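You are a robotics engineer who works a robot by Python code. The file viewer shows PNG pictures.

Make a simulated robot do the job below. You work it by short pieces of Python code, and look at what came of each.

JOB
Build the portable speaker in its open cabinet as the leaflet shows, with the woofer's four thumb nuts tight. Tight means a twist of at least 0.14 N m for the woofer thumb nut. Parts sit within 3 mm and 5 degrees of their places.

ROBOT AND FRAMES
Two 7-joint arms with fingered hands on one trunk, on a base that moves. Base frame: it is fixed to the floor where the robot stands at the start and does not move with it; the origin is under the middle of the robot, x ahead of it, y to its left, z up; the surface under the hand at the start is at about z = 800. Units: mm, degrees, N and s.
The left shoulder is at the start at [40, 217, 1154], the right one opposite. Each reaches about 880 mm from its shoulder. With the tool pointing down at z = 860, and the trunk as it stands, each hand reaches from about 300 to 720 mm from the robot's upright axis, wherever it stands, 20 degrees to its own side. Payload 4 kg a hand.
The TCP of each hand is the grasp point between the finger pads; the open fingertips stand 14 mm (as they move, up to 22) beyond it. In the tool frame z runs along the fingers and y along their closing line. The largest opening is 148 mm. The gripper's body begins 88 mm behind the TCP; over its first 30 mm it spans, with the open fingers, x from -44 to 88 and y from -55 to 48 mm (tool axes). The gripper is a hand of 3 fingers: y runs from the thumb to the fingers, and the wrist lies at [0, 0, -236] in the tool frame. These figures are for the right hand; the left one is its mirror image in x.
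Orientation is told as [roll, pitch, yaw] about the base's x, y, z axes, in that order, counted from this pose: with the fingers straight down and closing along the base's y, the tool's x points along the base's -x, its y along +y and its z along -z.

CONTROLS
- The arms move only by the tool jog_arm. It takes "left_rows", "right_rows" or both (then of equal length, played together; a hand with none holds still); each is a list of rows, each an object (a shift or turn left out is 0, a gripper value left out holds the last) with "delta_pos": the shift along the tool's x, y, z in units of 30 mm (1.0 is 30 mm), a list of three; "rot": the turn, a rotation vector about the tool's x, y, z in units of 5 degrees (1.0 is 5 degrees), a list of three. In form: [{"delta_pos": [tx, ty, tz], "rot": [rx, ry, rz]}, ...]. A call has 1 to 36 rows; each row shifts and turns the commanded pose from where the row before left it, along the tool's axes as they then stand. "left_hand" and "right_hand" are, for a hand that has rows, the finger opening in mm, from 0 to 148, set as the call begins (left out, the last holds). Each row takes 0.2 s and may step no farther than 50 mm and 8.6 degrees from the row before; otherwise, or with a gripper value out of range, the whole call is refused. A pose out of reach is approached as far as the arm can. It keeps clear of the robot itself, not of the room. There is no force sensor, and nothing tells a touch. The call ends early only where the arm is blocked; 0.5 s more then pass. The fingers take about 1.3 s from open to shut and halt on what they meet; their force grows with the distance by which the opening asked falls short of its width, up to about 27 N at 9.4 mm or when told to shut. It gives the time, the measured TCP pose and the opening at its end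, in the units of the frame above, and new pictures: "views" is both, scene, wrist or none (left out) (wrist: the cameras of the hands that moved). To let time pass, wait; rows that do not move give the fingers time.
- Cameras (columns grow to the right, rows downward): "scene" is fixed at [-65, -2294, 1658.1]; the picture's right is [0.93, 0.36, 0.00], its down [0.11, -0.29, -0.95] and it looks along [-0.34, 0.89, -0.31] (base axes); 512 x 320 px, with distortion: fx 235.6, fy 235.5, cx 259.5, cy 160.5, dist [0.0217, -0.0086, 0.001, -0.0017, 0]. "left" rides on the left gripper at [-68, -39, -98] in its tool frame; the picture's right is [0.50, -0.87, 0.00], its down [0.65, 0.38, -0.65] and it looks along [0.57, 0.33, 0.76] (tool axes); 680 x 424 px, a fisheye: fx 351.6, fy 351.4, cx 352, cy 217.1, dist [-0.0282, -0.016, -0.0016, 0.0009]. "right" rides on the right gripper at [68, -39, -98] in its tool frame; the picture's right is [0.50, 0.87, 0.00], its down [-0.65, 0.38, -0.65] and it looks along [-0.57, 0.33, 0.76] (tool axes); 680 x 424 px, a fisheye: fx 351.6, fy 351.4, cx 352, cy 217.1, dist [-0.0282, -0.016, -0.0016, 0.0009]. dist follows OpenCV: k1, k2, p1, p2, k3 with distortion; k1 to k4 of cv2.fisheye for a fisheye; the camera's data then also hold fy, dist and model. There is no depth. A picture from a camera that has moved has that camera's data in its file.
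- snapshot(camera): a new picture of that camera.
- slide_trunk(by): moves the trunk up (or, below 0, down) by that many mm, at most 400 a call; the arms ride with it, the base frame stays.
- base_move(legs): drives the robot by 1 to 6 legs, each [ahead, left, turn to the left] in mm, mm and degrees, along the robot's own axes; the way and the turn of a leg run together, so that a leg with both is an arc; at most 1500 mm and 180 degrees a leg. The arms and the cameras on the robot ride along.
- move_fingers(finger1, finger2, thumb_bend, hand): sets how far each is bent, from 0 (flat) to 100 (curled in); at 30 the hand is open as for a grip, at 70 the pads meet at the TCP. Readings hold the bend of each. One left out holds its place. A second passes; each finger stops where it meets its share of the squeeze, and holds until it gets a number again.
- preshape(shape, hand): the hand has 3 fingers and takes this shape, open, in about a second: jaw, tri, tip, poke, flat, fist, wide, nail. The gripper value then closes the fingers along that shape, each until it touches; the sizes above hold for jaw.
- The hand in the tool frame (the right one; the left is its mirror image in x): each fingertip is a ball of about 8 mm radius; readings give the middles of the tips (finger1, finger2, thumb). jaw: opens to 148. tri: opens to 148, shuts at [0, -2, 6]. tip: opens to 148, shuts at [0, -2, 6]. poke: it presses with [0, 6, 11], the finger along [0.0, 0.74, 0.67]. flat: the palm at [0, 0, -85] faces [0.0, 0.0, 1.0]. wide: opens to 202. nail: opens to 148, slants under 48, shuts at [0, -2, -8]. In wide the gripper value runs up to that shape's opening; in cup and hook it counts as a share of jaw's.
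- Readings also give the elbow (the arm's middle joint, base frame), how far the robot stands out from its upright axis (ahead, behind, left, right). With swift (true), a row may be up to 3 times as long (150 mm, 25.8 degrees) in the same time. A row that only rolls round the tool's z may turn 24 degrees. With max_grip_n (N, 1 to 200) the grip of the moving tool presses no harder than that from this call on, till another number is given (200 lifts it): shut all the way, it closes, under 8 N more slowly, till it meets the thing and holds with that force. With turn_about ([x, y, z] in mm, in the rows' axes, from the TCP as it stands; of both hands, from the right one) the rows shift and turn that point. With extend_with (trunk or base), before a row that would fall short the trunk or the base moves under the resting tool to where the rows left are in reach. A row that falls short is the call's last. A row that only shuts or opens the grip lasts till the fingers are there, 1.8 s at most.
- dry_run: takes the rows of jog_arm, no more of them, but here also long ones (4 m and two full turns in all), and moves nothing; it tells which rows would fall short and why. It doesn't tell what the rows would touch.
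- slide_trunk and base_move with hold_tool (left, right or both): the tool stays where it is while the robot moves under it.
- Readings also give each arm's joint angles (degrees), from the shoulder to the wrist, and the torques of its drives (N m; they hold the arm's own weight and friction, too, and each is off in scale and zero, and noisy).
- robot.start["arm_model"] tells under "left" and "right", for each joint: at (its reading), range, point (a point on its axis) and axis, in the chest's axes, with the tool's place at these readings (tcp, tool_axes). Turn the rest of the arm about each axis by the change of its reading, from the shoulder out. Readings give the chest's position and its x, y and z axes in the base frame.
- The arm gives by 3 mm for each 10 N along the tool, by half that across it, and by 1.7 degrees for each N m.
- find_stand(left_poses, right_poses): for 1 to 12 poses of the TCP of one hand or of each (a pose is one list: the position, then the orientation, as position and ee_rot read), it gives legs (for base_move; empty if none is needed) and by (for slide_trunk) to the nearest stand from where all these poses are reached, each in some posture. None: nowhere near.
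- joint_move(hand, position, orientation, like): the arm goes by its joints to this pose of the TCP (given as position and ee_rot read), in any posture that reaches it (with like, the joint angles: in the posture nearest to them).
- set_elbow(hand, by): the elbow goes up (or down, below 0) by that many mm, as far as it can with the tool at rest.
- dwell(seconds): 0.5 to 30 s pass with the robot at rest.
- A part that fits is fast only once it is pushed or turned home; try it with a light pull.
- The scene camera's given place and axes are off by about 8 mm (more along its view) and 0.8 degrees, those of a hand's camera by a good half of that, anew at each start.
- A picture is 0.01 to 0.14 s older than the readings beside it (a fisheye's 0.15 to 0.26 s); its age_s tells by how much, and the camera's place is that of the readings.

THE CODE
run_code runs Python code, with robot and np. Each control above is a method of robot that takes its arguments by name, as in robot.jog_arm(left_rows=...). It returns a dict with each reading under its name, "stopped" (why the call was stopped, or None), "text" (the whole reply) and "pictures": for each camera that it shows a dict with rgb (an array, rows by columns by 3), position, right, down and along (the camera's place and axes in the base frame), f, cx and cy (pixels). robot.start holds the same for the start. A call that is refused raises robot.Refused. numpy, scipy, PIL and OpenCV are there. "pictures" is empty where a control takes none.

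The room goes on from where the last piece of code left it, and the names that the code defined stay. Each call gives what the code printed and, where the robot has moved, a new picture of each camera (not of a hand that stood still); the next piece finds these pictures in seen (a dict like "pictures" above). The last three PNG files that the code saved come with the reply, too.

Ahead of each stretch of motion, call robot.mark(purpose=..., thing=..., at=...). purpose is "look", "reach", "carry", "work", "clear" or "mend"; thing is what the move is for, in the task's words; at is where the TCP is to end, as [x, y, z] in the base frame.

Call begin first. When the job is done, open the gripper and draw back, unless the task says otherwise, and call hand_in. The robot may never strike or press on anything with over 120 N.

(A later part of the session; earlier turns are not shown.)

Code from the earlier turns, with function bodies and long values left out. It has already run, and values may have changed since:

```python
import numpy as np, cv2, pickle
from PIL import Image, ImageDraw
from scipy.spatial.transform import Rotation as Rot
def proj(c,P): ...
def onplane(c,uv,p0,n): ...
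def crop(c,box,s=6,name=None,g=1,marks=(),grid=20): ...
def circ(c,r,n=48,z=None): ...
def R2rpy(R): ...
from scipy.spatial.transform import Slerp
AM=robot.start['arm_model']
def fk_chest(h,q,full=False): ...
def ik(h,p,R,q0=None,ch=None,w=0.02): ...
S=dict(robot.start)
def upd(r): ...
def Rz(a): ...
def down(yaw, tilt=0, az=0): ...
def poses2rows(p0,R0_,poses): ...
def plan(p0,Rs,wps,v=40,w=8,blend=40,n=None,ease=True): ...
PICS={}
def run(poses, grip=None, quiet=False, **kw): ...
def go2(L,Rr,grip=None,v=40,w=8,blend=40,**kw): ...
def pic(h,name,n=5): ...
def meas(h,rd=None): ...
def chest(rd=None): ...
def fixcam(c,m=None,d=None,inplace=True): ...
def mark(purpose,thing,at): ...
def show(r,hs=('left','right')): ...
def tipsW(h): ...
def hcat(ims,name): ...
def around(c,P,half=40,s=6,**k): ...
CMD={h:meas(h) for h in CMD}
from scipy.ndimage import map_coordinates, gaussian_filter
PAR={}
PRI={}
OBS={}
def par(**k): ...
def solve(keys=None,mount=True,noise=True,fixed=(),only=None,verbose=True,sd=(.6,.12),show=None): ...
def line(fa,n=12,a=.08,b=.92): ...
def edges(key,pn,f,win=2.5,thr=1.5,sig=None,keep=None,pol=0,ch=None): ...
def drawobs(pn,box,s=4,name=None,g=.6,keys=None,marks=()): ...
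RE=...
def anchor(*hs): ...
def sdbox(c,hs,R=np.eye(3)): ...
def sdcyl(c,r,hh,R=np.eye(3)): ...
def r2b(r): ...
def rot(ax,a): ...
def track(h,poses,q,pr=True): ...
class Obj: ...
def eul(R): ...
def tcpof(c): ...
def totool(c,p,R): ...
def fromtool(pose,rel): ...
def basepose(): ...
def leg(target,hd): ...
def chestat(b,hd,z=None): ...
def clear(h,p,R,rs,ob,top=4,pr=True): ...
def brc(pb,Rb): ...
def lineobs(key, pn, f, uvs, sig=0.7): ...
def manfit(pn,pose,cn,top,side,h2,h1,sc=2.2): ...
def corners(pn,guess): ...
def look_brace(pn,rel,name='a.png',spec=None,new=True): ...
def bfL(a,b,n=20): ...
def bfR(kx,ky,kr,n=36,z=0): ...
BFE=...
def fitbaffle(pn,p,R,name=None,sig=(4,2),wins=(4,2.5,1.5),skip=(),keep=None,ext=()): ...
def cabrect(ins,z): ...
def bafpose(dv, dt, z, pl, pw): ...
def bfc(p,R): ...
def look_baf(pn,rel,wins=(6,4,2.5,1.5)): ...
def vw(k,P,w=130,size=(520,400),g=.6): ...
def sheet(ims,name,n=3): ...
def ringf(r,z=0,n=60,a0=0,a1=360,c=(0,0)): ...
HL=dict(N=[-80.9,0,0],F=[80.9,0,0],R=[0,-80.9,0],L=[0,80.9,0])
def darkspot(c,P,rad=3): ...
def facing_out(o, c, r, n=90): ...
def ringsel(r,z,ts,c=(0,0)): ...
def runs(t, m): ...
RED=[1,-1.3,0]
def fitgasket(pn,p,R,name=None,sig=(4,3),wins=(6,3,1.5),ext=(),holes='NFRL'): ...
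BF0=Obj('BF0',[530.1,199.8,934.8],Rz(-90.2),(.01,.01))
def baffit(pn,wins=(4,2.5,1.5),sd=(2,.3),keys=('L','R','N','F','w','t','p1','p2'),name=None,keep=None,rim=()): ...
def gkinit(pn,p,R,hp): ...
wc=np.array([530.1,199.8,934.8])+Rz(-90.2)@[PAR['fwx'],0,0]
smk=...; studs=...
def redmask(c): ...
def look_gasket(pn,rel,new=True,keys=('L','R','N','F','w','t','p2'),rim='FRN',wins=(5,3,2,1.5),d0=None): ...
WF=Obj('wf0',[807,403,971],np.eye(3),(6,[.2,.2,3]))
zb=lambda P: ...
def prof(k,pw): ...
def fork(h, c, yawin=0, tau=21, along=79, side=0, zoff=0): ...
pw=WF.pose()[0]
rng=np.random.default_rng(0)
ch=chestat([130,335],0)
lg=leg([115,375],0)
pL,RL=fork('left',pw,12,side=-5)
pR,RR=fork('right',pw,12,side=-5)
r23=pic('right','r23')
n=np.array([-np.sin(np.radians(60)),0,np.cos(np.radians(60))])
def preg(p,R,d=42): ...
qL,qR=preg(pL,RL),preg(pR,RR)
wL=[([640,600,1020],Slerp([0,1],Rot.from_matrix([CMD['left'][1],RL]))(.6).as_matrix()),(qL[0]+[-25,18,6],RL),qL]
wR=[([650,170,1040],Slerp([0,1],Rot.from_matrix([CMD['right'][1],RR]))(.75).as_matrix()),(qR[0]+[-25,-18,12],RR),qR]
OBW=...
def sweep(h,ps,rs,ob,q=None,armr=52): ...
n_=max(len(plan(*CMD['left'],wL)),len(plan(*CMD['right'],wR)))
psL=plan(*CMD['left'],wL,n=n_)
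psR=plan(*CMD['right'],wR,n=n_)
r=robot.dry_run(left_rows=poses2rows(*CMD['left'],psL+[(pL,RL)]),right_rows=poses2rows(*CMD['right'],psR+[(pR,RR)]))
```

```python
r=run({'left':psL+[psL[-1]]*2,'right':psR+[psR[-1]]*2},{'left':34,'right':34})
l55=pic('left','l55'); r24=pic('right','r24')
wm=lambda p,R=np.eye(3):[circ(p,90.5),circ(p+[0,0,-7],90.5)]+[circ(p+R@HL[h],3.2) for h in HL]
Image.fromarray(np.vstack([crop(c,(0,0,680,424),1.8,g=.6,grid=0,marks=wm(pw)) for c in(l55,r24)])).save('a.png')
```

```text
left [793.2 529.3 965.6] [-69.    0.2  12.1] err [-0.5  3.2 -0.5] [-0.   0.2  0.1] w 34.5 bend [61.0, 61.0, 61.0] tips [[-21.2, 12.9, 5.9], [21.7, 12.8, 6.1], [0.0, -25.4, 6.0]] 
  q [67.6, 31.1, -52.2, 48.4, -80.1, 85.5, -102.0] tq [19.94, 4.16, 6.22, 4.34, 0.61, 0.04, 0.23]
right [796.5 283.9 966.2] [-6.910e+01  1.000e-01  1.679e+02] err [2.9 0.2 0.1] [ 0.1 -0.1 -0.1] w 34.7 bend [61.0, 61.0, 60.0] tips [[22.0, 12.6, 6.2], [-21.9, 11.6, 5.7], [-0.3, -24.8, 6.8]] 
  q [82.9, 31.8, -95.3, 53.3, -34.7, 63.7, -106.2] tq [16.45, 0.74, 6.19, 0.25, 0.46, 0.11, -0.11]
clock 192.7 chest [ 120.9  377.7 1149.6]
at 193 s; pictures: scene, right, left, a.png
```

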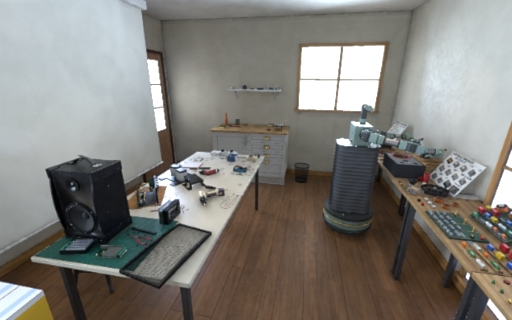

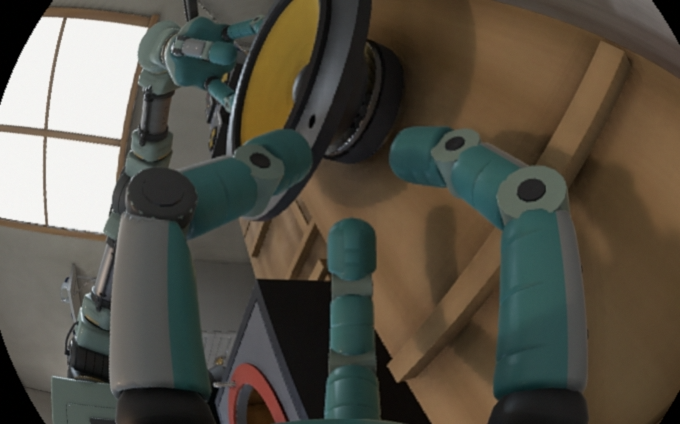

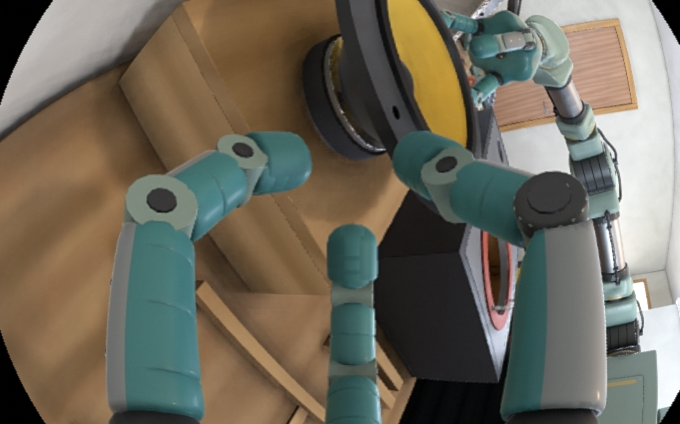

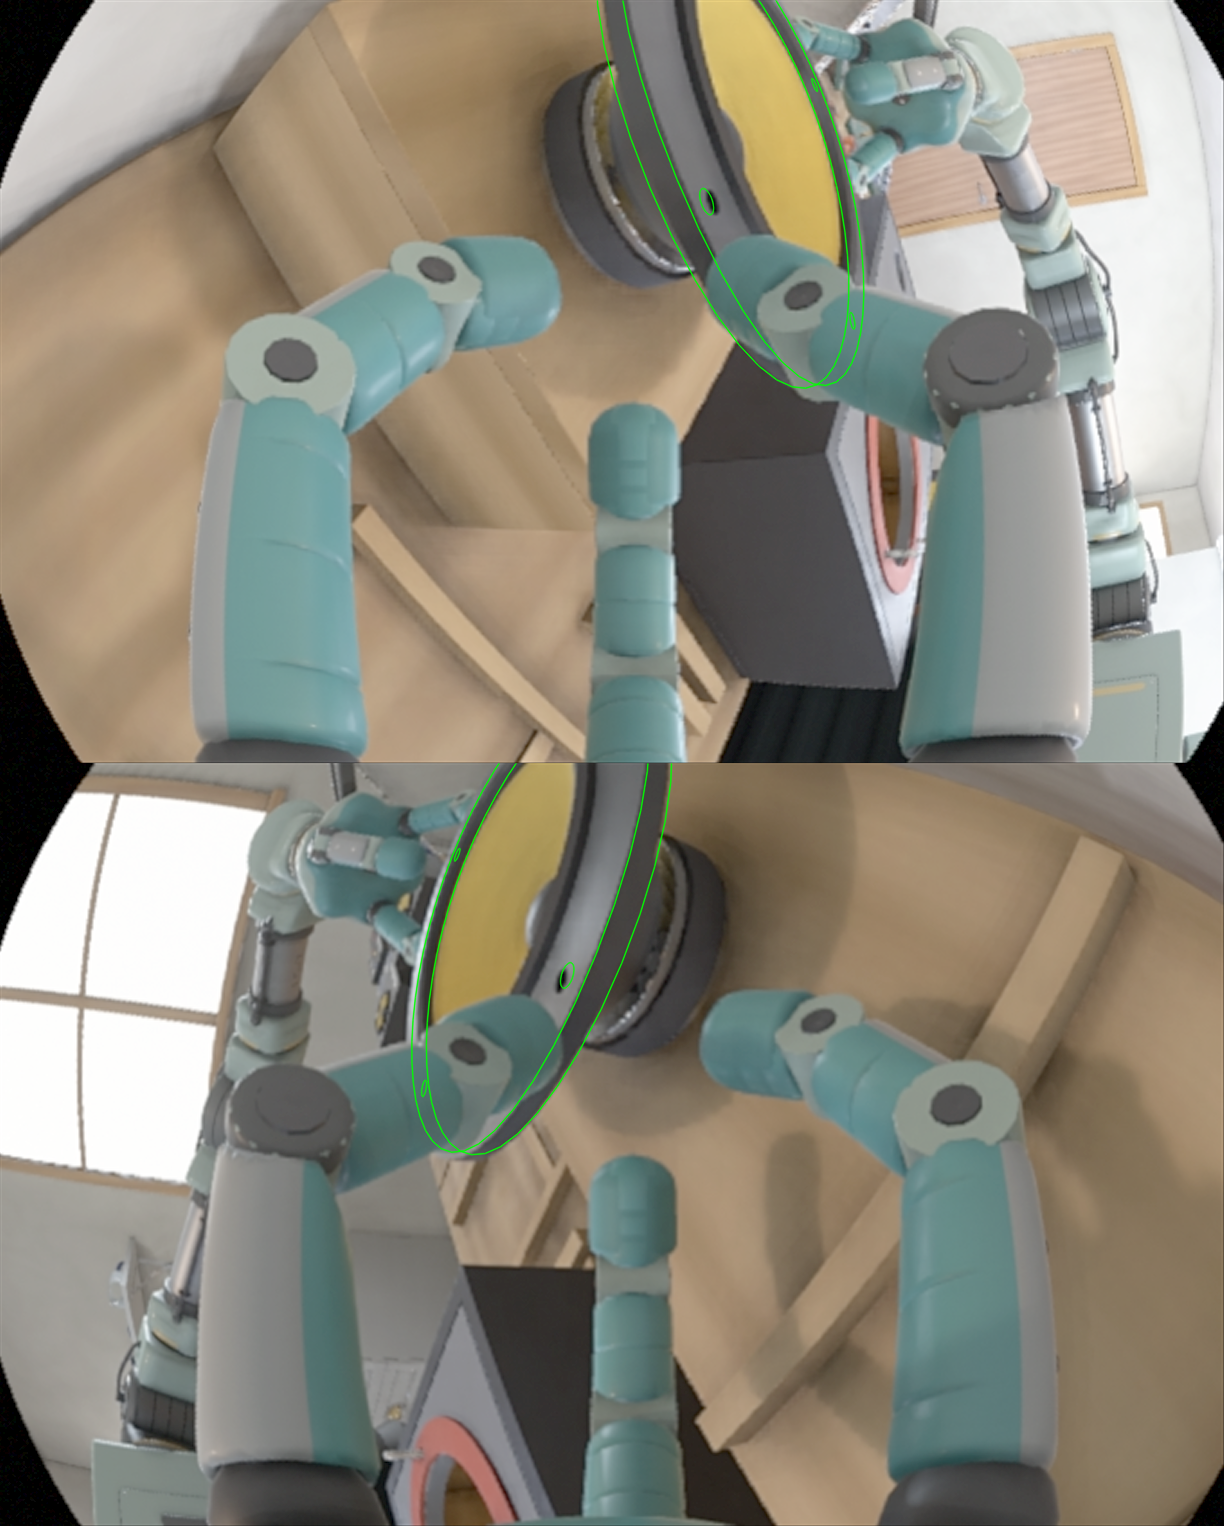

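```python
eL=meas('left')[0]-CMD['left'][0]; eR=meas('right')[0]-CMD['right'][0]
r=go2([(pL+[0,0,-3]-eL*.8,RL)],[(pR+[0,0,-3]-eR*.8,RR)],v=16)
for h in('left','right'):
    T=tipsW(h)-pw; print(h,T.round(1),np.hypot(T[:,0],T[:,1]).round(1))
```

```text
left [804.4 485.3 967.3] [-69.    0.1  12.1] err [1.7 2.9 0.8] [-0.   0.1  0.1] w 34.5 bend [61.0, 61.0, 61.0] tips [[-21.2, 12.9, 5.9], [21.7, 12.8, 6.1], [0.0, -25.4, 6.0]] 
  q [68.5, 26.8, -52.6, 48.1, -80.9, 81.5, -98.1] tq [21.18, 2.27, 5.77, 4.03, 0.56, 0.02, 0.25]
right [800.6 323.9 966.5] [-6.910e+01  1.000e-01  1.679e+02] err [ 0.5 -0.8  0.4] [ 0.1 -0.1 -0.1] w 34.7 bend [61.0, 61.0, 60.0] tips [[22.0, 12.6, 6.2], [-21.9, 11.6, 5.7], [-0.3, -24.8, 6.8]] 
  q [82.7, 27.8, -94.8, 52.8, -34.9, 59.9, -103.1] tq [17.22, -0.22, 5.73, 1.2, 0.48, -0.06, 0.0]
clock 194.1 chest [ 121.1  377.7 1149.6]
left [[ 17.7  84.  -18.1]
 [-24.2  74.8 -18. ]
 [ -0.1  66.   17.7]] [85.8 78.6 66. ]
right [[ 14.8 -84.4 -18.7]
 [-28.1 -75.3 -17.6]
 [ -4.1 -66.1  16. ]] [85.7 80.4 66.2]
at 194 s; pictures: scene, right, left
```

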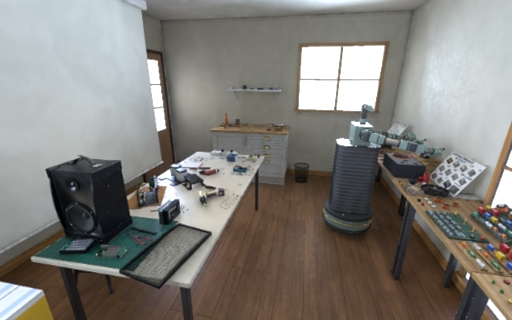

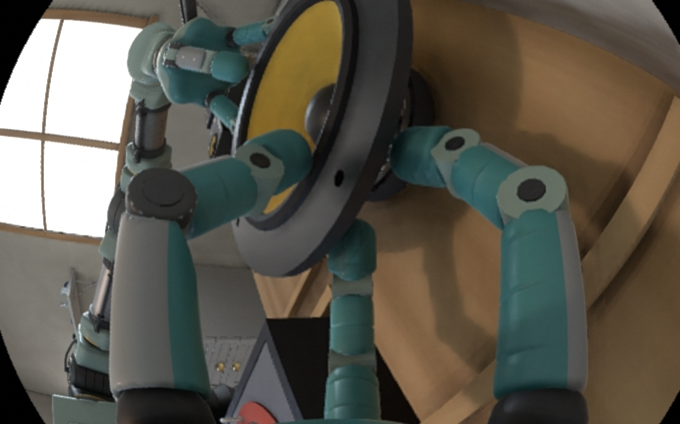

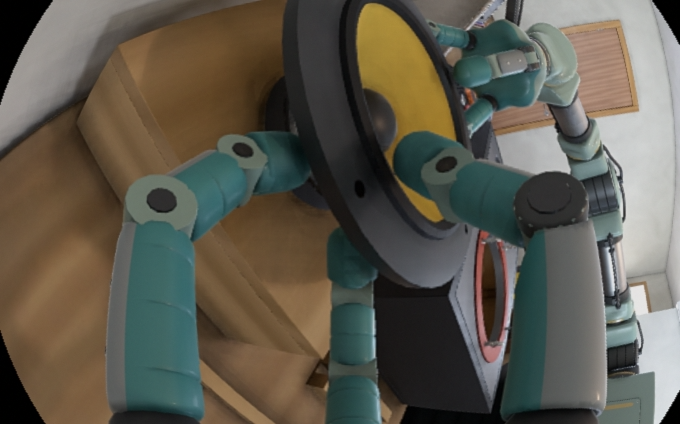

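```python
mark('carry','woofer',[530,355,958])
(p1,R1),(p2,R2)=CMD['left'],CMD['right']
tq0={h:np.array(S[h+'_joint torques']) for h in('left','right')}
steps=[(2.5,0),(2.5,3),(2.5,7),(2.5,12),(2.5,17),(2.5,20),(2.5,20),(2.5,20)]
r=run({'left':[(p1+[-.8,-a,z],R1) for a,z in steps],'right':[(p2+[.8,a,z],R2) for a,z in steps]})
l56=pic('left','l56'); r25=pic('right','r25')
def yellowedge(c):
    pass
par(wCi=(58.5,2),wCz=(3,2))
def fitwoofer(pns,p,R,sig=(4,2),wins=(6,3,2),ext=(),name=None,holes=None,keep=None):
    o=Obj('wf'+pns[0],p,R,sig); zb=lambda P:-P['wT']
    for w in wins:
        for k in [k for k in OBS if k[0].startswith(o.n+':')]: del OBS[k]
        for pn in pns:
            c=PICS[pn]; t,m=facing_out(o,c,PAR['wR'],120)
            for i,a in enumerate(runs(t,m)):
                o.edge('ob%d'%i,pn,ringsel('wR',zb,a),win=w,thr=2); o.edge('om%d'%i,pn,ringsel('wR',0,a),win=w,thr=2)
            for i,a in enumerate(runs(t,~m)): o.edge('ot%d'%i,pn,ringsel('wR',0,a),win=min(w,3),thr=4,sig=2)
            t,m=facing_out(o,c,50,90)
            for i,a in enumerate(runs(t,~m)): o.edge('y%d'%i,pn,ringsel('wCi','wCz',a),win=w,ch=[.6,.6,-1.2],thr=6)
            if w<4:
                for h in (holes or {}).get(pn,'L' if pn[0]=='l' else 'R'): o.edge('h'+h,pn,ringsel('wHr',0,np.arange(0,360,24),HL[h]),win=w,thr=2,sig=.3)
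        o.fit(extra=ext,verbose=bool(ext) and w==wins[-1])
    print(pns,o.pose()[0].round(1),eul(o.pose()[1]))
    if name: Image.fromarray(np.vstack([drawobs(pn,(100,0,600,330),2.4,keys=lambda k:k[0].startswith(o.n+':') or k[0].startswith('cf')) for pn in pns])).save(name)
    return o
o=fitwoofer(['l55','r24'],pw,np.eye(3),ext=('wCi','wCz','wHr'),sig=(3,.5))
o=fitwoofer(['l56','r25'],pw+[0,0,15],np.eye(3),wins=(8,5,3,2),name='a.png')
for h in('left','right'):
    T=(tipsW(h)-o.pose()[0])@o.pose()[1]; print(h,T.round(1),np.hypot(T[:,0],T[:,1]).round(1),(np.array(S[h+'_joint torques'])-tq0[h]).round(1))
```

```text
left [804.1 481.9 985.3] [-68.9   0.2  12.1] err [ 2.2  1.9 -1.2] [0.1 0.2 0.1] w 34.1 bend [61.0, 61.0, 61.0] tips [[-21.3, 11.9, 6.3], [21.1, 12.2, 5.8], [0.0, -25.4, 6.0]] 
  q [69.5, 27.5, -52.7, 50.5, -81.2, 81.1, -95.2] tq [24.33, 1.49, 8.11, 4.34, 1.65, 0.23, 0.16]
right [804.7 326.3 984.4] [-69.1   0.  167.9] err [ 3.8 -1.  -1.7] [ 0.1 -0.  -0.1] w 34.7 bend [61.0, 61.0, 60.0] tips [[21.4, 13.0, 6.1], [-21.7, 13.5, 6.3], [-0.3, -24.8, 6.8]] 
  q [85.3, 28.0, -97.1, 54.3, -32.8, 58.9, -101.7] tq [20.7, -0.82, 8.19, 1.16, 1.29, 0.36, -0.09]
clock 196.4 chest [ 123.3  377.4 1150.9]
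wCi=58.5(1.3) wCz=-0.8(0.4) wHr=2.8(0.0) wfl55_rx=0.1(0.1) wfl55_ry=0.1(0.1) wfl55_rz=-0.4(0.0) wfl55_x=806.4(0.0) wfl55_y=404.7(0.2) wfl55_z=972.2(0.0)

rms 0.65 bad: [(('wfl55:ot0', 'r24'), 1.3)]
['l55', 'r24'] [806.4 404.7 972.2] [ 0.11  0.14 -0.4 ]
['l56', 'r25'] [806.3 406.5 982. ] [ 1.01 -0.65 -0.47]
left [[ 18.1  78.3 -11.7]
 [-23.4  69.7 -11.1]
 [  0.7  61.5  23.7]] [80.4 73.5 61.5] [ 3.1 -0.8  2.3  0.3  1.1  0.2 -0.1]
right [[ 20.  -83.7 -10.7]
 [-22.2 -75.  -10.9]
 [  2.  -64.8  24.2]] [86.  78.2 64.9] [ 3.5 -0.6  2.5 -0.   0.8  0.4 -0.1]
at 196 s; pictures: scene, right, left, a.png
```

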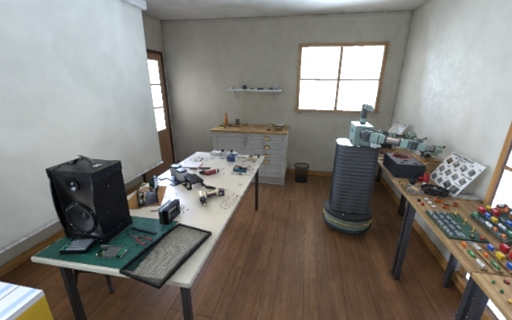

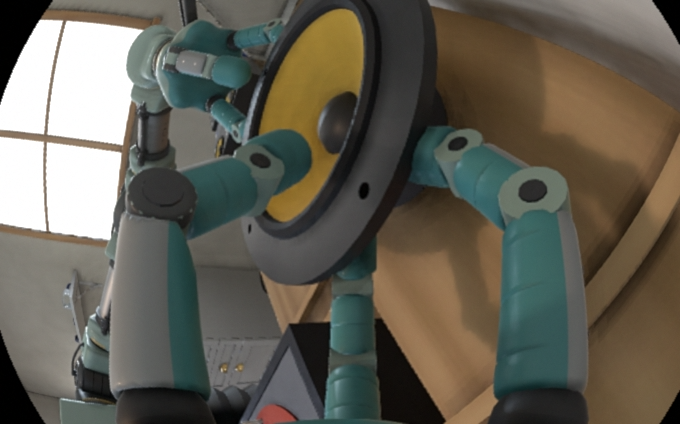

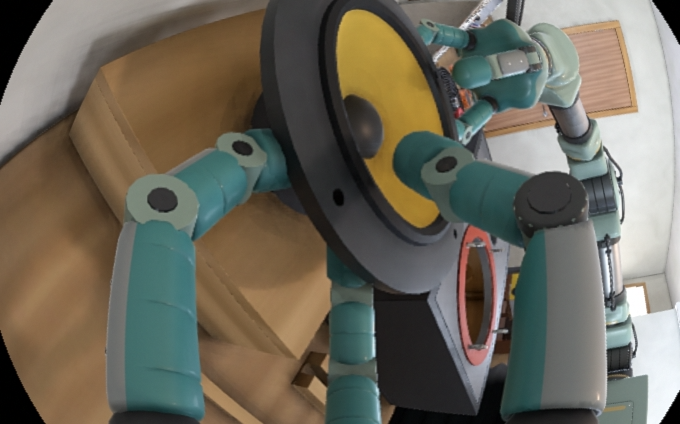

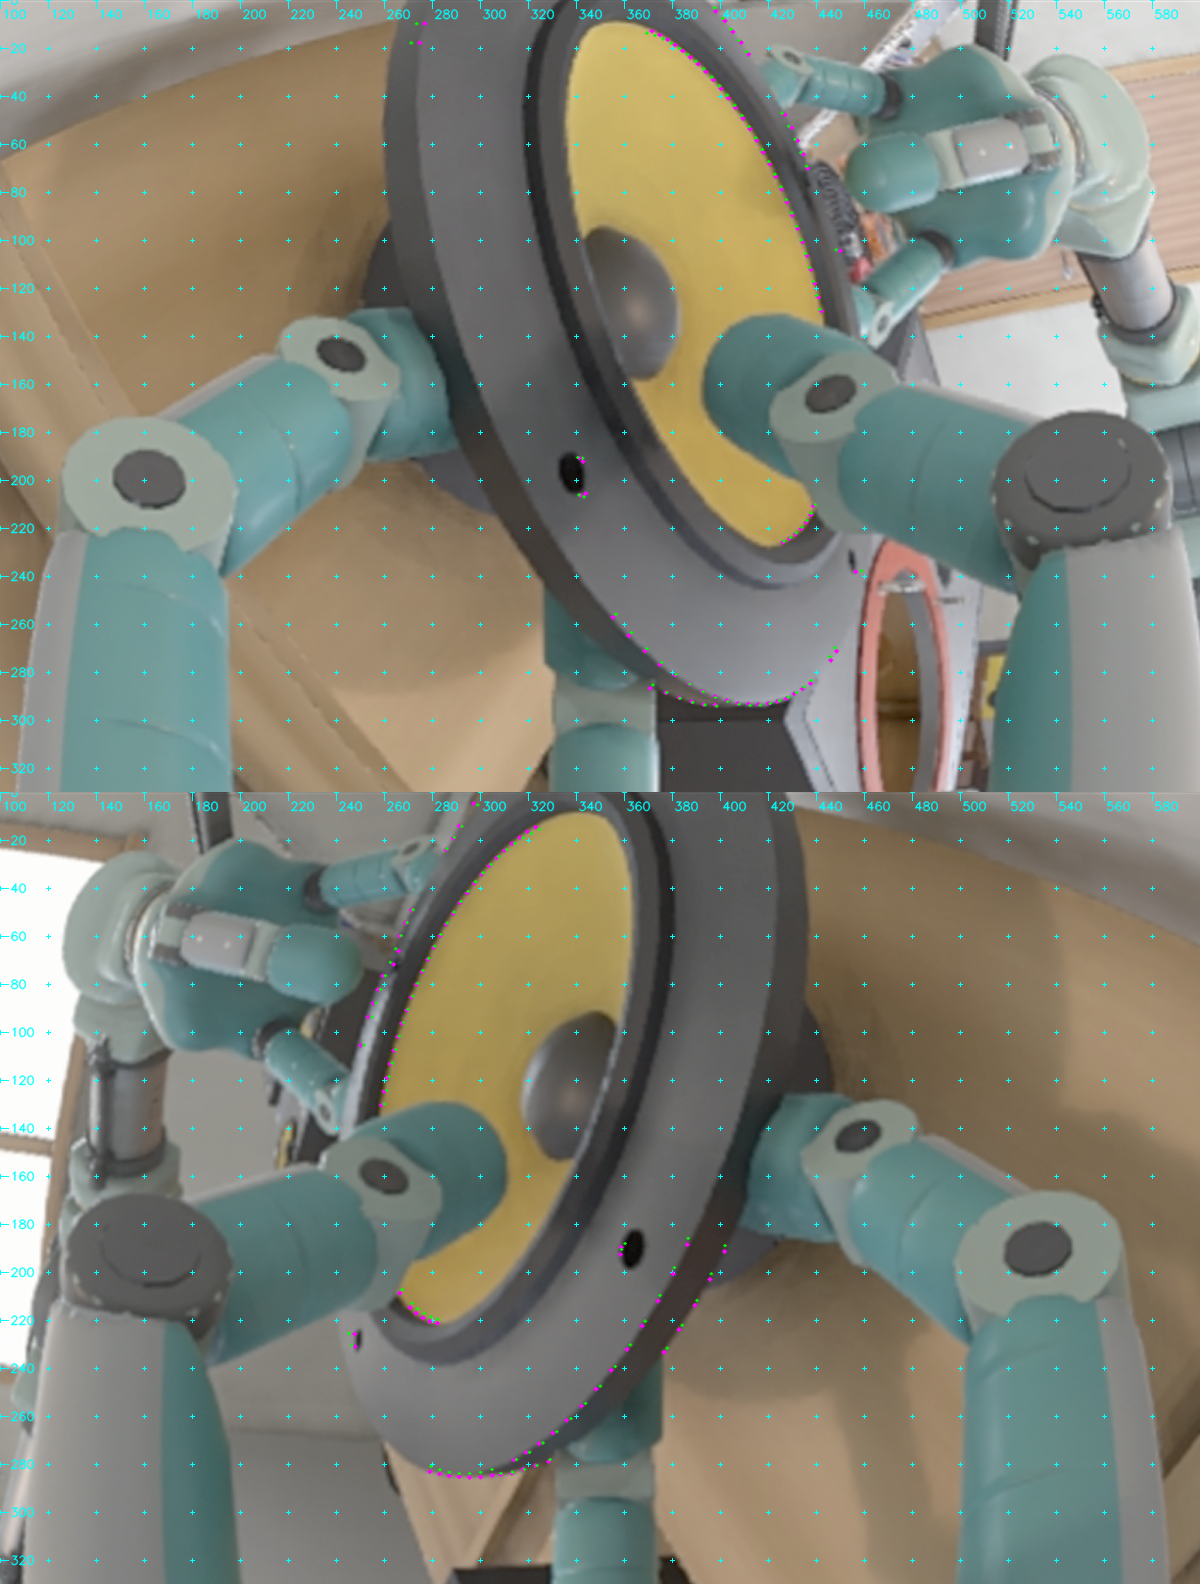

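```python
def wfinit(pns,p,R,hp):
    o=Obj('wf'+pns[0],p,R,(10,2))
    for pn in pns: o.pts(pn,[([HL[h]],uv) for h,uv in hp[pn].items()],.5)
    return o.fit()
hp={'l56':dict(L=(338.5,197),N=(455,233)),'r25':dict(R=(363.5,190.5),N=(249,228))}
p1_,R1_=wfinit(['l56','r25'],pw+[0,0,10],np.eye(3),hp); print(p1_,eul(R1_))
H2={'l56':'LN','r25':'RN'}
for pn in('l56','r25'):
    a,b=wfinit([pn],p1_,R1_,hp); o=fitwoofer([pn],a,b,wins=(5,3,2,1.5),holes=H2)
o=fitwoofer(['l56','r25'],p1_,R1_,wins=(5,3,2,1.5),name='a.png',holes=H2,ext=('wCi','wCz','wHr','wR','wT'))
for h in('left','right'):
    T=(tipsW(h)-o.pose()[0])@o.pose()[1]; print(h,T.round(1),np.hypot(T[:,0],T[:,1]).round(1))
```

```text
[807.49116161 406.04182418 981.60589882] [ 0.24  1.23 -0.1 ]
['l56'] [808.7 408.1 982.6] [ 0.67  0.74 -0.09]
['r25'] [808.7 403.7 983.9] [ 0.5   0.78 -0.07]
wCi=60.8(0.3) wCz=-1.6(0.2) wHr=2.5(0.1) wR=91.8(0.1) wT=6.9(0.1) wfl56_rx=0.6(0.1) wfl56_ry=-0.4(0.1) wfl56_rz=-0.0(0.1) wfl56_x=807.6(0.1) wfl56_y=407.0(0.1) wfl56_z=982.3(0.1)

rms 0.43 bad: []
['l56', 'r25'] [807.6 407.  982.3] [ 0.84  0.85 -0.12]
left [[ 17.7  77.8 -11.3]
 [-23.9  69.3 -11.8]
 [ -0.7  60.9  23.7]] [79.7 73.3 60.9]
right [[ 18.6 -84.3 -10.7]
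 [-23.5 -75.3 -12. ]
 [ -0.2 -65.4  23.8]] [86.3 78.9 65.4]
at 196 s; pictures: a.png
```

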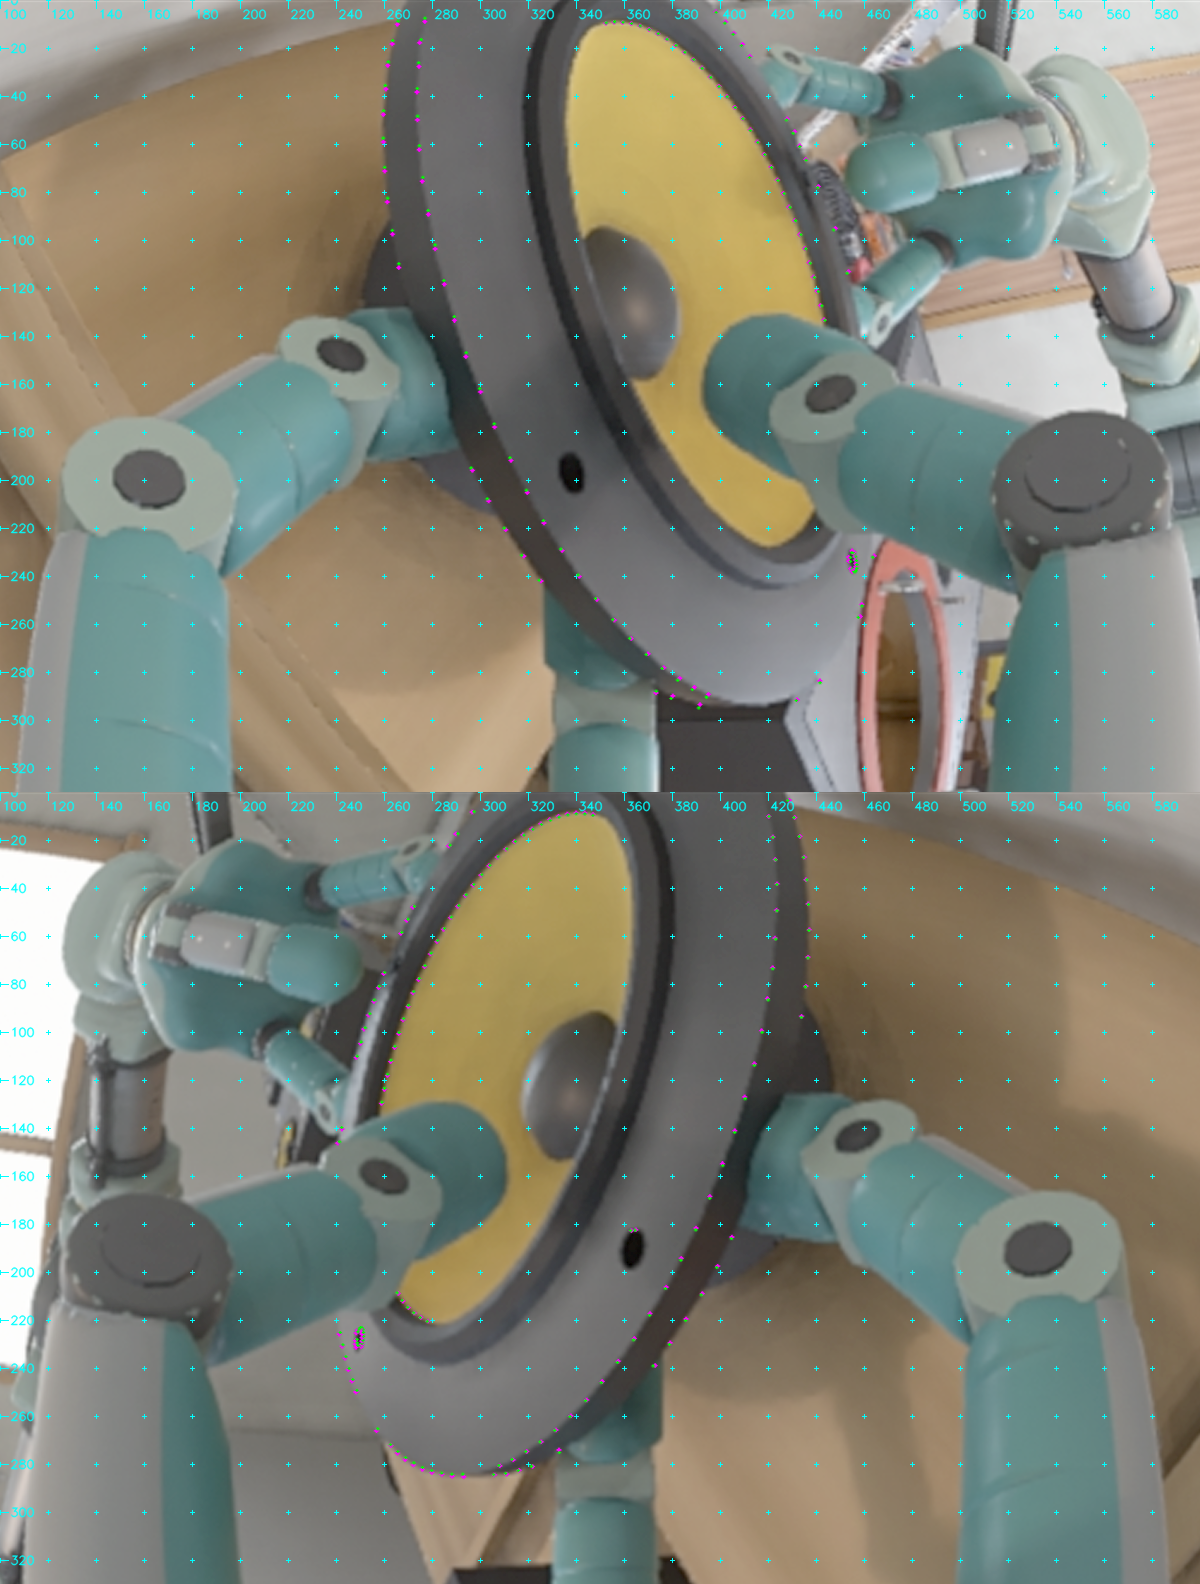

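```python
curW=o.pose(); relWL=totool(l56,*curW); relWR=totool(r25,*curW)
def both(ds,**k):
    (p1,R1),(p2,R2)=CMD['left'],CMD['right']
    a=plan(p1,R1,[(p1+d,R1) for d in ds],**k); return a,[(p2+q[0]-p1,R2) for q in a]
c0=curW[0]
ds=[np.array(x)-c0 for x in([807,405,1046],[wc[0],wc[1],1046],[wc[0],wc[1],975])]
psL,psR=both(ds,v=22,blend=28); print(len(psL))
OB2={k:v for k,v in OBW.items() if k not in('woof','studs')}
for h in HL: OB2['st'+h]=sdcyl(studs[h]+[0,0,12],2.5,12.2)
OB2['gask']=sdcyl(wc+[0,0,1.5],90.7,1.5)
dn=[0,0,-18]
sweep('left',psL+[(psL[-1][0]+dn,psL[-1][1])],(25,25,25),OB2); sweep('right',psR+[(psR[-1][0]+dn,psR[-1][1])],(25,25,25),OB2)
K=np.vstack([circ([0,0,-70],44,24),circ([0,0,-45],44,24),circ([0,0,-7],91.8,36)])
print({n:round(min(float(f(c0+q[0]-CMD['left'][0]+K).min()) for q in psL[:-5]),1) for n,f in OB2.items()})
r=robot.dry_run(left_rows=poses2rows(*CMD['left'],psL),right_rows=poses2rows(*CMD['right'],psR)); print(r['text'])
```

```text
23
left ikerr 0 [(1.3, 'gask', 'f20'), (3.9, 'cab', 'f21'), (5.7, 'stL', 'f10'), (47.0, 'wall', 'cam'), (57.6, 'riser', 'f21')] q end [  46.8   40.5  -57.1  129.2 -122.5   48.1  -17.4]
right ikerr 0 [(0.9, 'gask', 'f20'), (3.4, 'cab', 'f21'), (4.7, 'stR', 'f10'), (12.6, 'shaft', 'palm'), (48.1, 'wall', 'cam')] q end [  86.5   76.3 -107.4  119.9  -32.4   35.5  -98.3]
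{'wall': 20.7, 'leaf': 209.8, 'riser': 5.6, 'cab': 39.3, 'shaft': 150.3, 'stN': 51.5, 'stF': 17.1, 'stR': 45.4, 'stL': 32.0, 'gask': 36.5}
every row is in reach
left fingertips at the last pose, as now bent (base frame): [[481.0, 439.0, 966.0], [441.0, 423.0, 965.0], [466.0, 419.0, 1001.0]]
right fingertips at the last pose, as now bent (base frame): [[508.0, 280.0, 964.0], [464.0, 282.0, 965.0], [486.0, 295.0, 1000.0]]
at 196 s; pictures: scene
```

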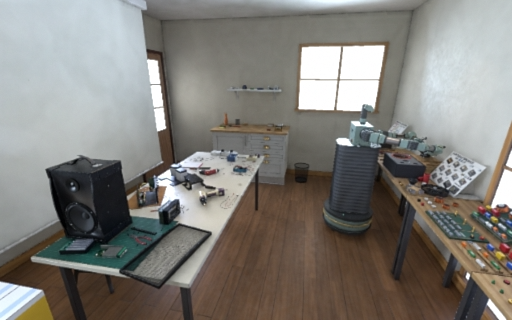

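```python
ds=[np.array(x)-c0 for x in([807,405,1046],[wc[0],wc[1],1046],[wc[0],wc[1],1005])]
psL,psR=both(ds,v=20,blend=28)
psR=[(p+[0,min(2,.5*(i+1)),0],R) for i,(p,R) in enumerate(psR)]
r=run({'left':psL+[psL[-1]]*2,'right':psR+[psR[-1]]*2})
l57=pic('left','l57'); r26=pic('right','r26')
g1=fromtool(tcpof(l57),relWL); g2=fromtool(tcpof(r26),relWR); print(g1[0].round(1),g2[0].round(1))
Image.fromarray(np.vstack([crop(c,(0,0,680,424),1.8,g=.6,grid=20,marks=wm(*g)+smk) for c,g in((l57,g1),(r26,g2))])).save('a.png')
```

```text
left [ 525.   347.9 1007.3] [-68.9   0.1  12.1] err [ 0.2  0.1 -2. ] [0.1 0.1 0.1] w 34.7 bend [61.0, 61.0, 61.0] tips [[-21.7, 13.1, 5.6], [21.9, 12.2, 5.4], [0.0, -25.4, 6.0]] 
  q [53.0, 40.5, -56.0, 132.0, -122.3, 51.7, -11.5] tq [15.23, 3.31, 8.15, 3.13, -0.14, -1.92, 0.11]
right [ 526.4  196.6 1008.4] [-69.1   0.  168. ] err [ 2.7 -0.5 -0.4] [ 0.1 -0.  -0. ] w 35.8 bend [61.0, 61.0, 60.0] tips [[21.4, 13.0, 6.1], [-21.7, 13.5, 6.3], [-0.3, -24.8, 6.8]] 
  q [91.0, 77.9, -103.5, 122.2, -38.7, 38.5, -87.2] tq [8.19, -1.46, 7.97, 2.28, 0.86, -0.26, -0.04]
clock 201.7 chest [ 119.9  375.5 1154.4]
[ 528.4  272.9 1004.3] [ 529.1  277.3 1006.3]
at 202 s; pictures: scene, right, left, a.png
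```

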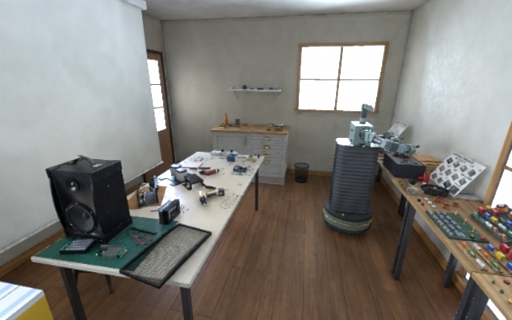

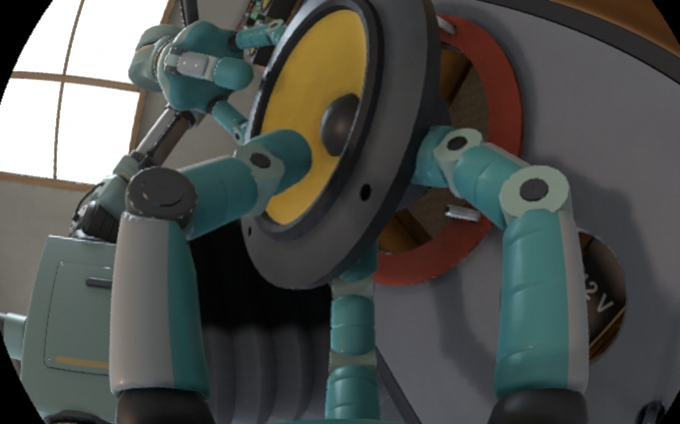

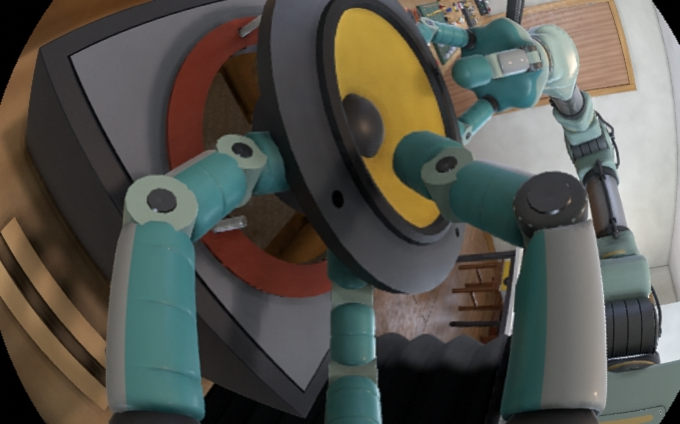

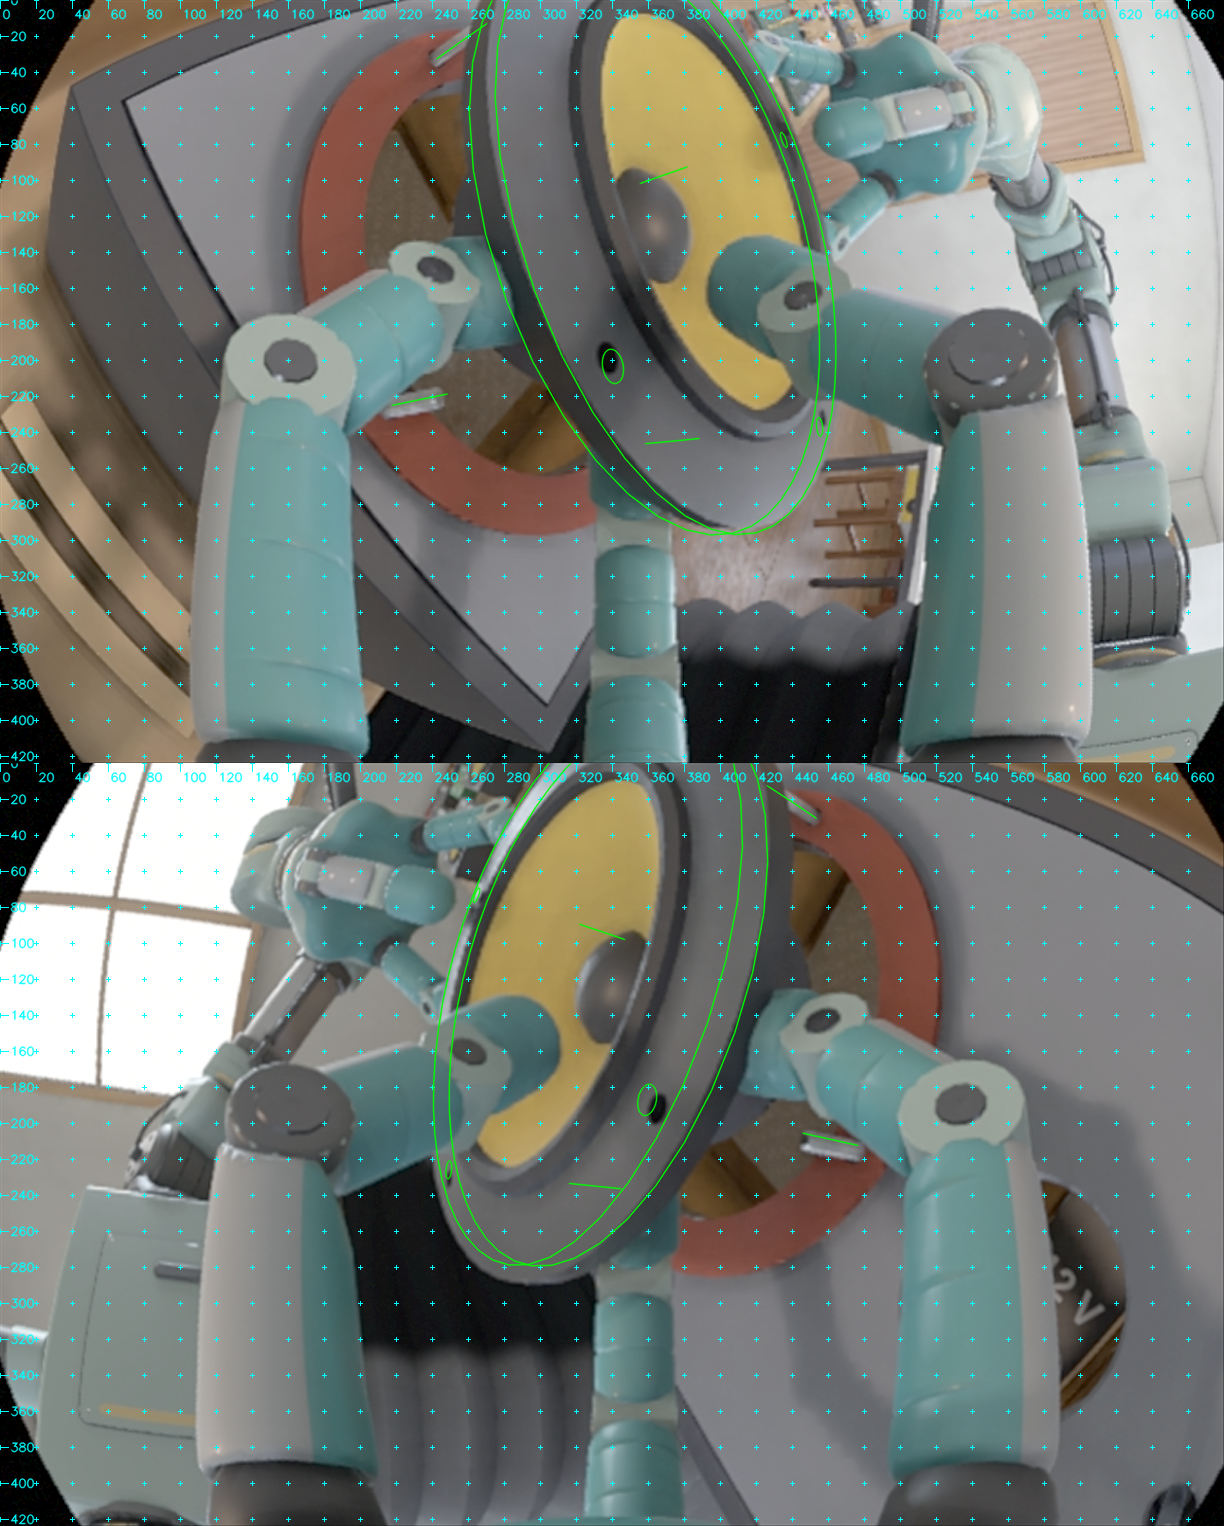

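```python
def holecen(c,uv,rad=14):
    a=c['rgb'].astype(float).mean(2); u,v=np.round(uv).astype(int)
    sub=gaussian_filter(a,.5)[v-rad:v+rad+1,u-rad:u+rad+1]; bg=np.median(sub)
    from scipy.ndimage import label
    m=sub<.5*(bg+sub.min()); lb,n=label(m); best=None
    for i in range(1,n+1):
        yy,xx=np.nonzero(lb==i)
        if yy.min()==0 or xx.min()==0 or yy.max()==2*rad or xx.max()==2*rad: continue
        if best is None or len(yy)>len(best[0]): best=(yy,xx)
    if best is None: return None
    yy,xx=best; return np.array([u-rad+xx.mean(),v-rad+yy.mean()])
def inpoly(c,pts,grow=4):
    m=np.zeros(c['rgb'].shape[:2],np.uint8); cv2.fillConvexPoly(m,cv2.convexHull(np.round(np.clip(proj(c,pts),-2000,2000)).astype(np.int32)),1)
    return cv2.dilate(m,np.ones((2*grow+1,)*2,np.uint8))>0
GKp=(np.array([531,274.7,937.9]),Rz(-.7))
def look_woofer(pns,g,new=True,d0=None,wins=(6,4,2.5,1.5),name='a.png',extra=None):
    cs=[pic('left' if pn[0]=='l' else 'right',pn) if new else PICS[pn] for pn in pns]
    for i,c in enumerate(cs):
        c['sd']=(2.5,.3); c['d']=np.zeros(6) if d0 is None else d0[i].copy(); fixcam(c)
    if callable(g): g=g(cs)
    hp={}
    for c in cs:
        h='L' if c['hand']=='left' else 'R'; hp[c['name']]={}
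        for hh,rad in((h,15),('N',6)):
            u=holecen(c,proj(c,g[0]+g[1]@HL[hh]),rad)
            if u is not None: hp[c['name']][hh]=u
    o=Obj('wf'+pns[0],*g,(5,2)); gk=Obj('gk'+pns[0],*GKp,(1.0,[.05,.05,1])); PRI[gk.n+'_z']=(937.9,.3)
    keyf=lambda k:k[1] in pns and (k[0].startswith('cf') or k[0].startswith(o.n+':') or k[0].startswith(gk.n+':'))
    only=lambda n:n.startswith(o.n+'_') or n.startswith(gk.n+'_')
    for k in [k for k in OBS if keyf(k)]: del OBS[k]
    pb,Rb=BF0.pose(); zb=lambda P:-P['wT']
    for pn in pns: o.pts(pn,[([HL[h]],uv) for h,uv in hp[pn].items()],.5)
    if extra: extra()
    solve(keys=keyf,mount=False,noise=pns,only=only,verbose=False)
    for w in wins:
        for c in cs:
            pn=c['name']; p,R=o.pose()
            M=inpoly(c,p+np.vstack([circ([0,0,0],92),circ([0,0,-7],92),circ([0,0,-45],44),circ([0,0,-70],44)])@R.T)
            kp=lambda uv,M=M:not M[int(uv[1]),int(uv[0])]
            for k in(('N','L','R') if c['hand']=='left' else ('L','R','t')): edges('cf'+k,pn,(lambda P,f=BFE[k]:pb+f(P)@Rb.T),win=w,thr=2,keep=kp)
            for k in('LF' if c['hand']=='left' else 'F'): edges('cfr'+k,pn,line(RE['co'][k],24,.03,.97),win=w,thr=2,keep=kp,sig=1.5)
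            t,m=facing_out(gk,c,PAR['gRo'],120)
            for i,a in enumerate(runs(t,m)): gk.edge('ob%d'%i,pn,ringsel('gRo',lambda P:-P['gT'],a),win=w,ch=RED,thr=3,keep=kp)
            for i,a in enumerate(runs(t,~m)): gk.edge('ot%d'%i,pn,ringsel('gRo',0,a),win=w,ch=RED,thr=3,keep=kp)
            t,m=facing_out(gk,c,PAR['gRi'],120)
            for i,a in enumerate(runs(t,m)): gk.edge('it%d'%i,pn,ringsel('gRi',0,a),win=w,ch=RED,thr=3,keep=kp)
            t,m=facing_out(o,c,PAR['wR'],120)
            for i,a in enumerate(runs(t,m)):
                o.edge('ob%d'%i,pn,ringsel('wR',zb,a),win=w,thr=2); o.edge('om%d'%i,pn,ringsel('wR',0,a),win=w,thr=2)
            for i,a in enumerate(runs(t,~m)): o.edge('ot%d'%i,pn,ringsel('wR',0,a),win=min(w,3),thr=4,sig=2)
            t,m=facing_out(o,c,50,90)
            for i,a in enumerate(runs(t,~m)): o.edge('y%d'%i,pn,ringsel('wCi','wCz',a),win=w,ch=[.6,.6,-1.2],thr=6,sig=2)
        solve(keys=keyf,mount=False,noise=pns,only=only,verbose=w==wins[-1])
    p,R=o.pose(); print(p.round(1),eul(R),{h:(p+R@(HL[h]+np.array([0,0,-7]))-studs[h]).round(1).tolist() for h in HL})
    for c in cs:
        tp,tR=tcpof(c); T=(tp+np.array(c['tips'])@tR.T-p)@R; print(c['name'],T[:2].round(1).tolist(),np.hypot(T[:2,0],T[:2,1]).round(1))
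    Image.fromarray(np.vstack([drawobs(pn,(0,0,680,424),1.8,keys=keyf,marks=smk) for pn in pns])).save(name)
    return (p,R)
curW=look_woofer(['l57','r26'],((g1[0]+g2[0])/2,g1[1]),new=False)
hcat([around(c,studs[h]+[0,0,12],24,7.5,g=.6,marks=[circ(studs[h]+[0,0,3],2.5),circ(studs[h]+[0,0,24.4],1.5)],grid=10) for c,h in((l57,'L'),(l57,'F'),(r26,'R'),(r26,'F'))],'b.png')
```

```text
gkl57_rx=0.0(0.0) gkl57_ry=-0.0(0.0) gkl57_rz=0.0(1.0) gkl57_x=530.7(0.2) gkl57_y=275.0(0.1) gkl57_z=938.4(0.2) wfl57_rx=-1.0(0.1) wfl57_ry=0.3(0.2) wfl57_rz=0.2(0.2) wfl57_x=531.7(0.3) wfl57_y=271.6(0.2) wfl57_z=1008.8(0.1)
l57 [ 0.64 -0.33  3.33 -0.27  0.23 -0.1 ]; r26 [ 0.82  1.57  0.65  0.31 -0.04 -0.04]; 
rms 0.45 bad: [(('wfl57:p0', 'r26'), 1.4)]
[ 531.7  271.6 1008.8] [-0.15  1.05  0.03] {'N': [1.2, -3.5, 68.5], 'F': [1.2, -2.9, 65.6], 'R': [1.6, -3.2, 67.2], 'L': [0.9, -3.2, 66.8]}
l57 [[15.4, 79.9, -12.1], [-27.2, 70.7, -11.7]] [81.4 75.8]
r26 [[16.8, -76.8, -14.0], [-25.3, -67.8, -15.3]] [78.6 72.4]
at 202 s; pictures: a.png, b.png
```

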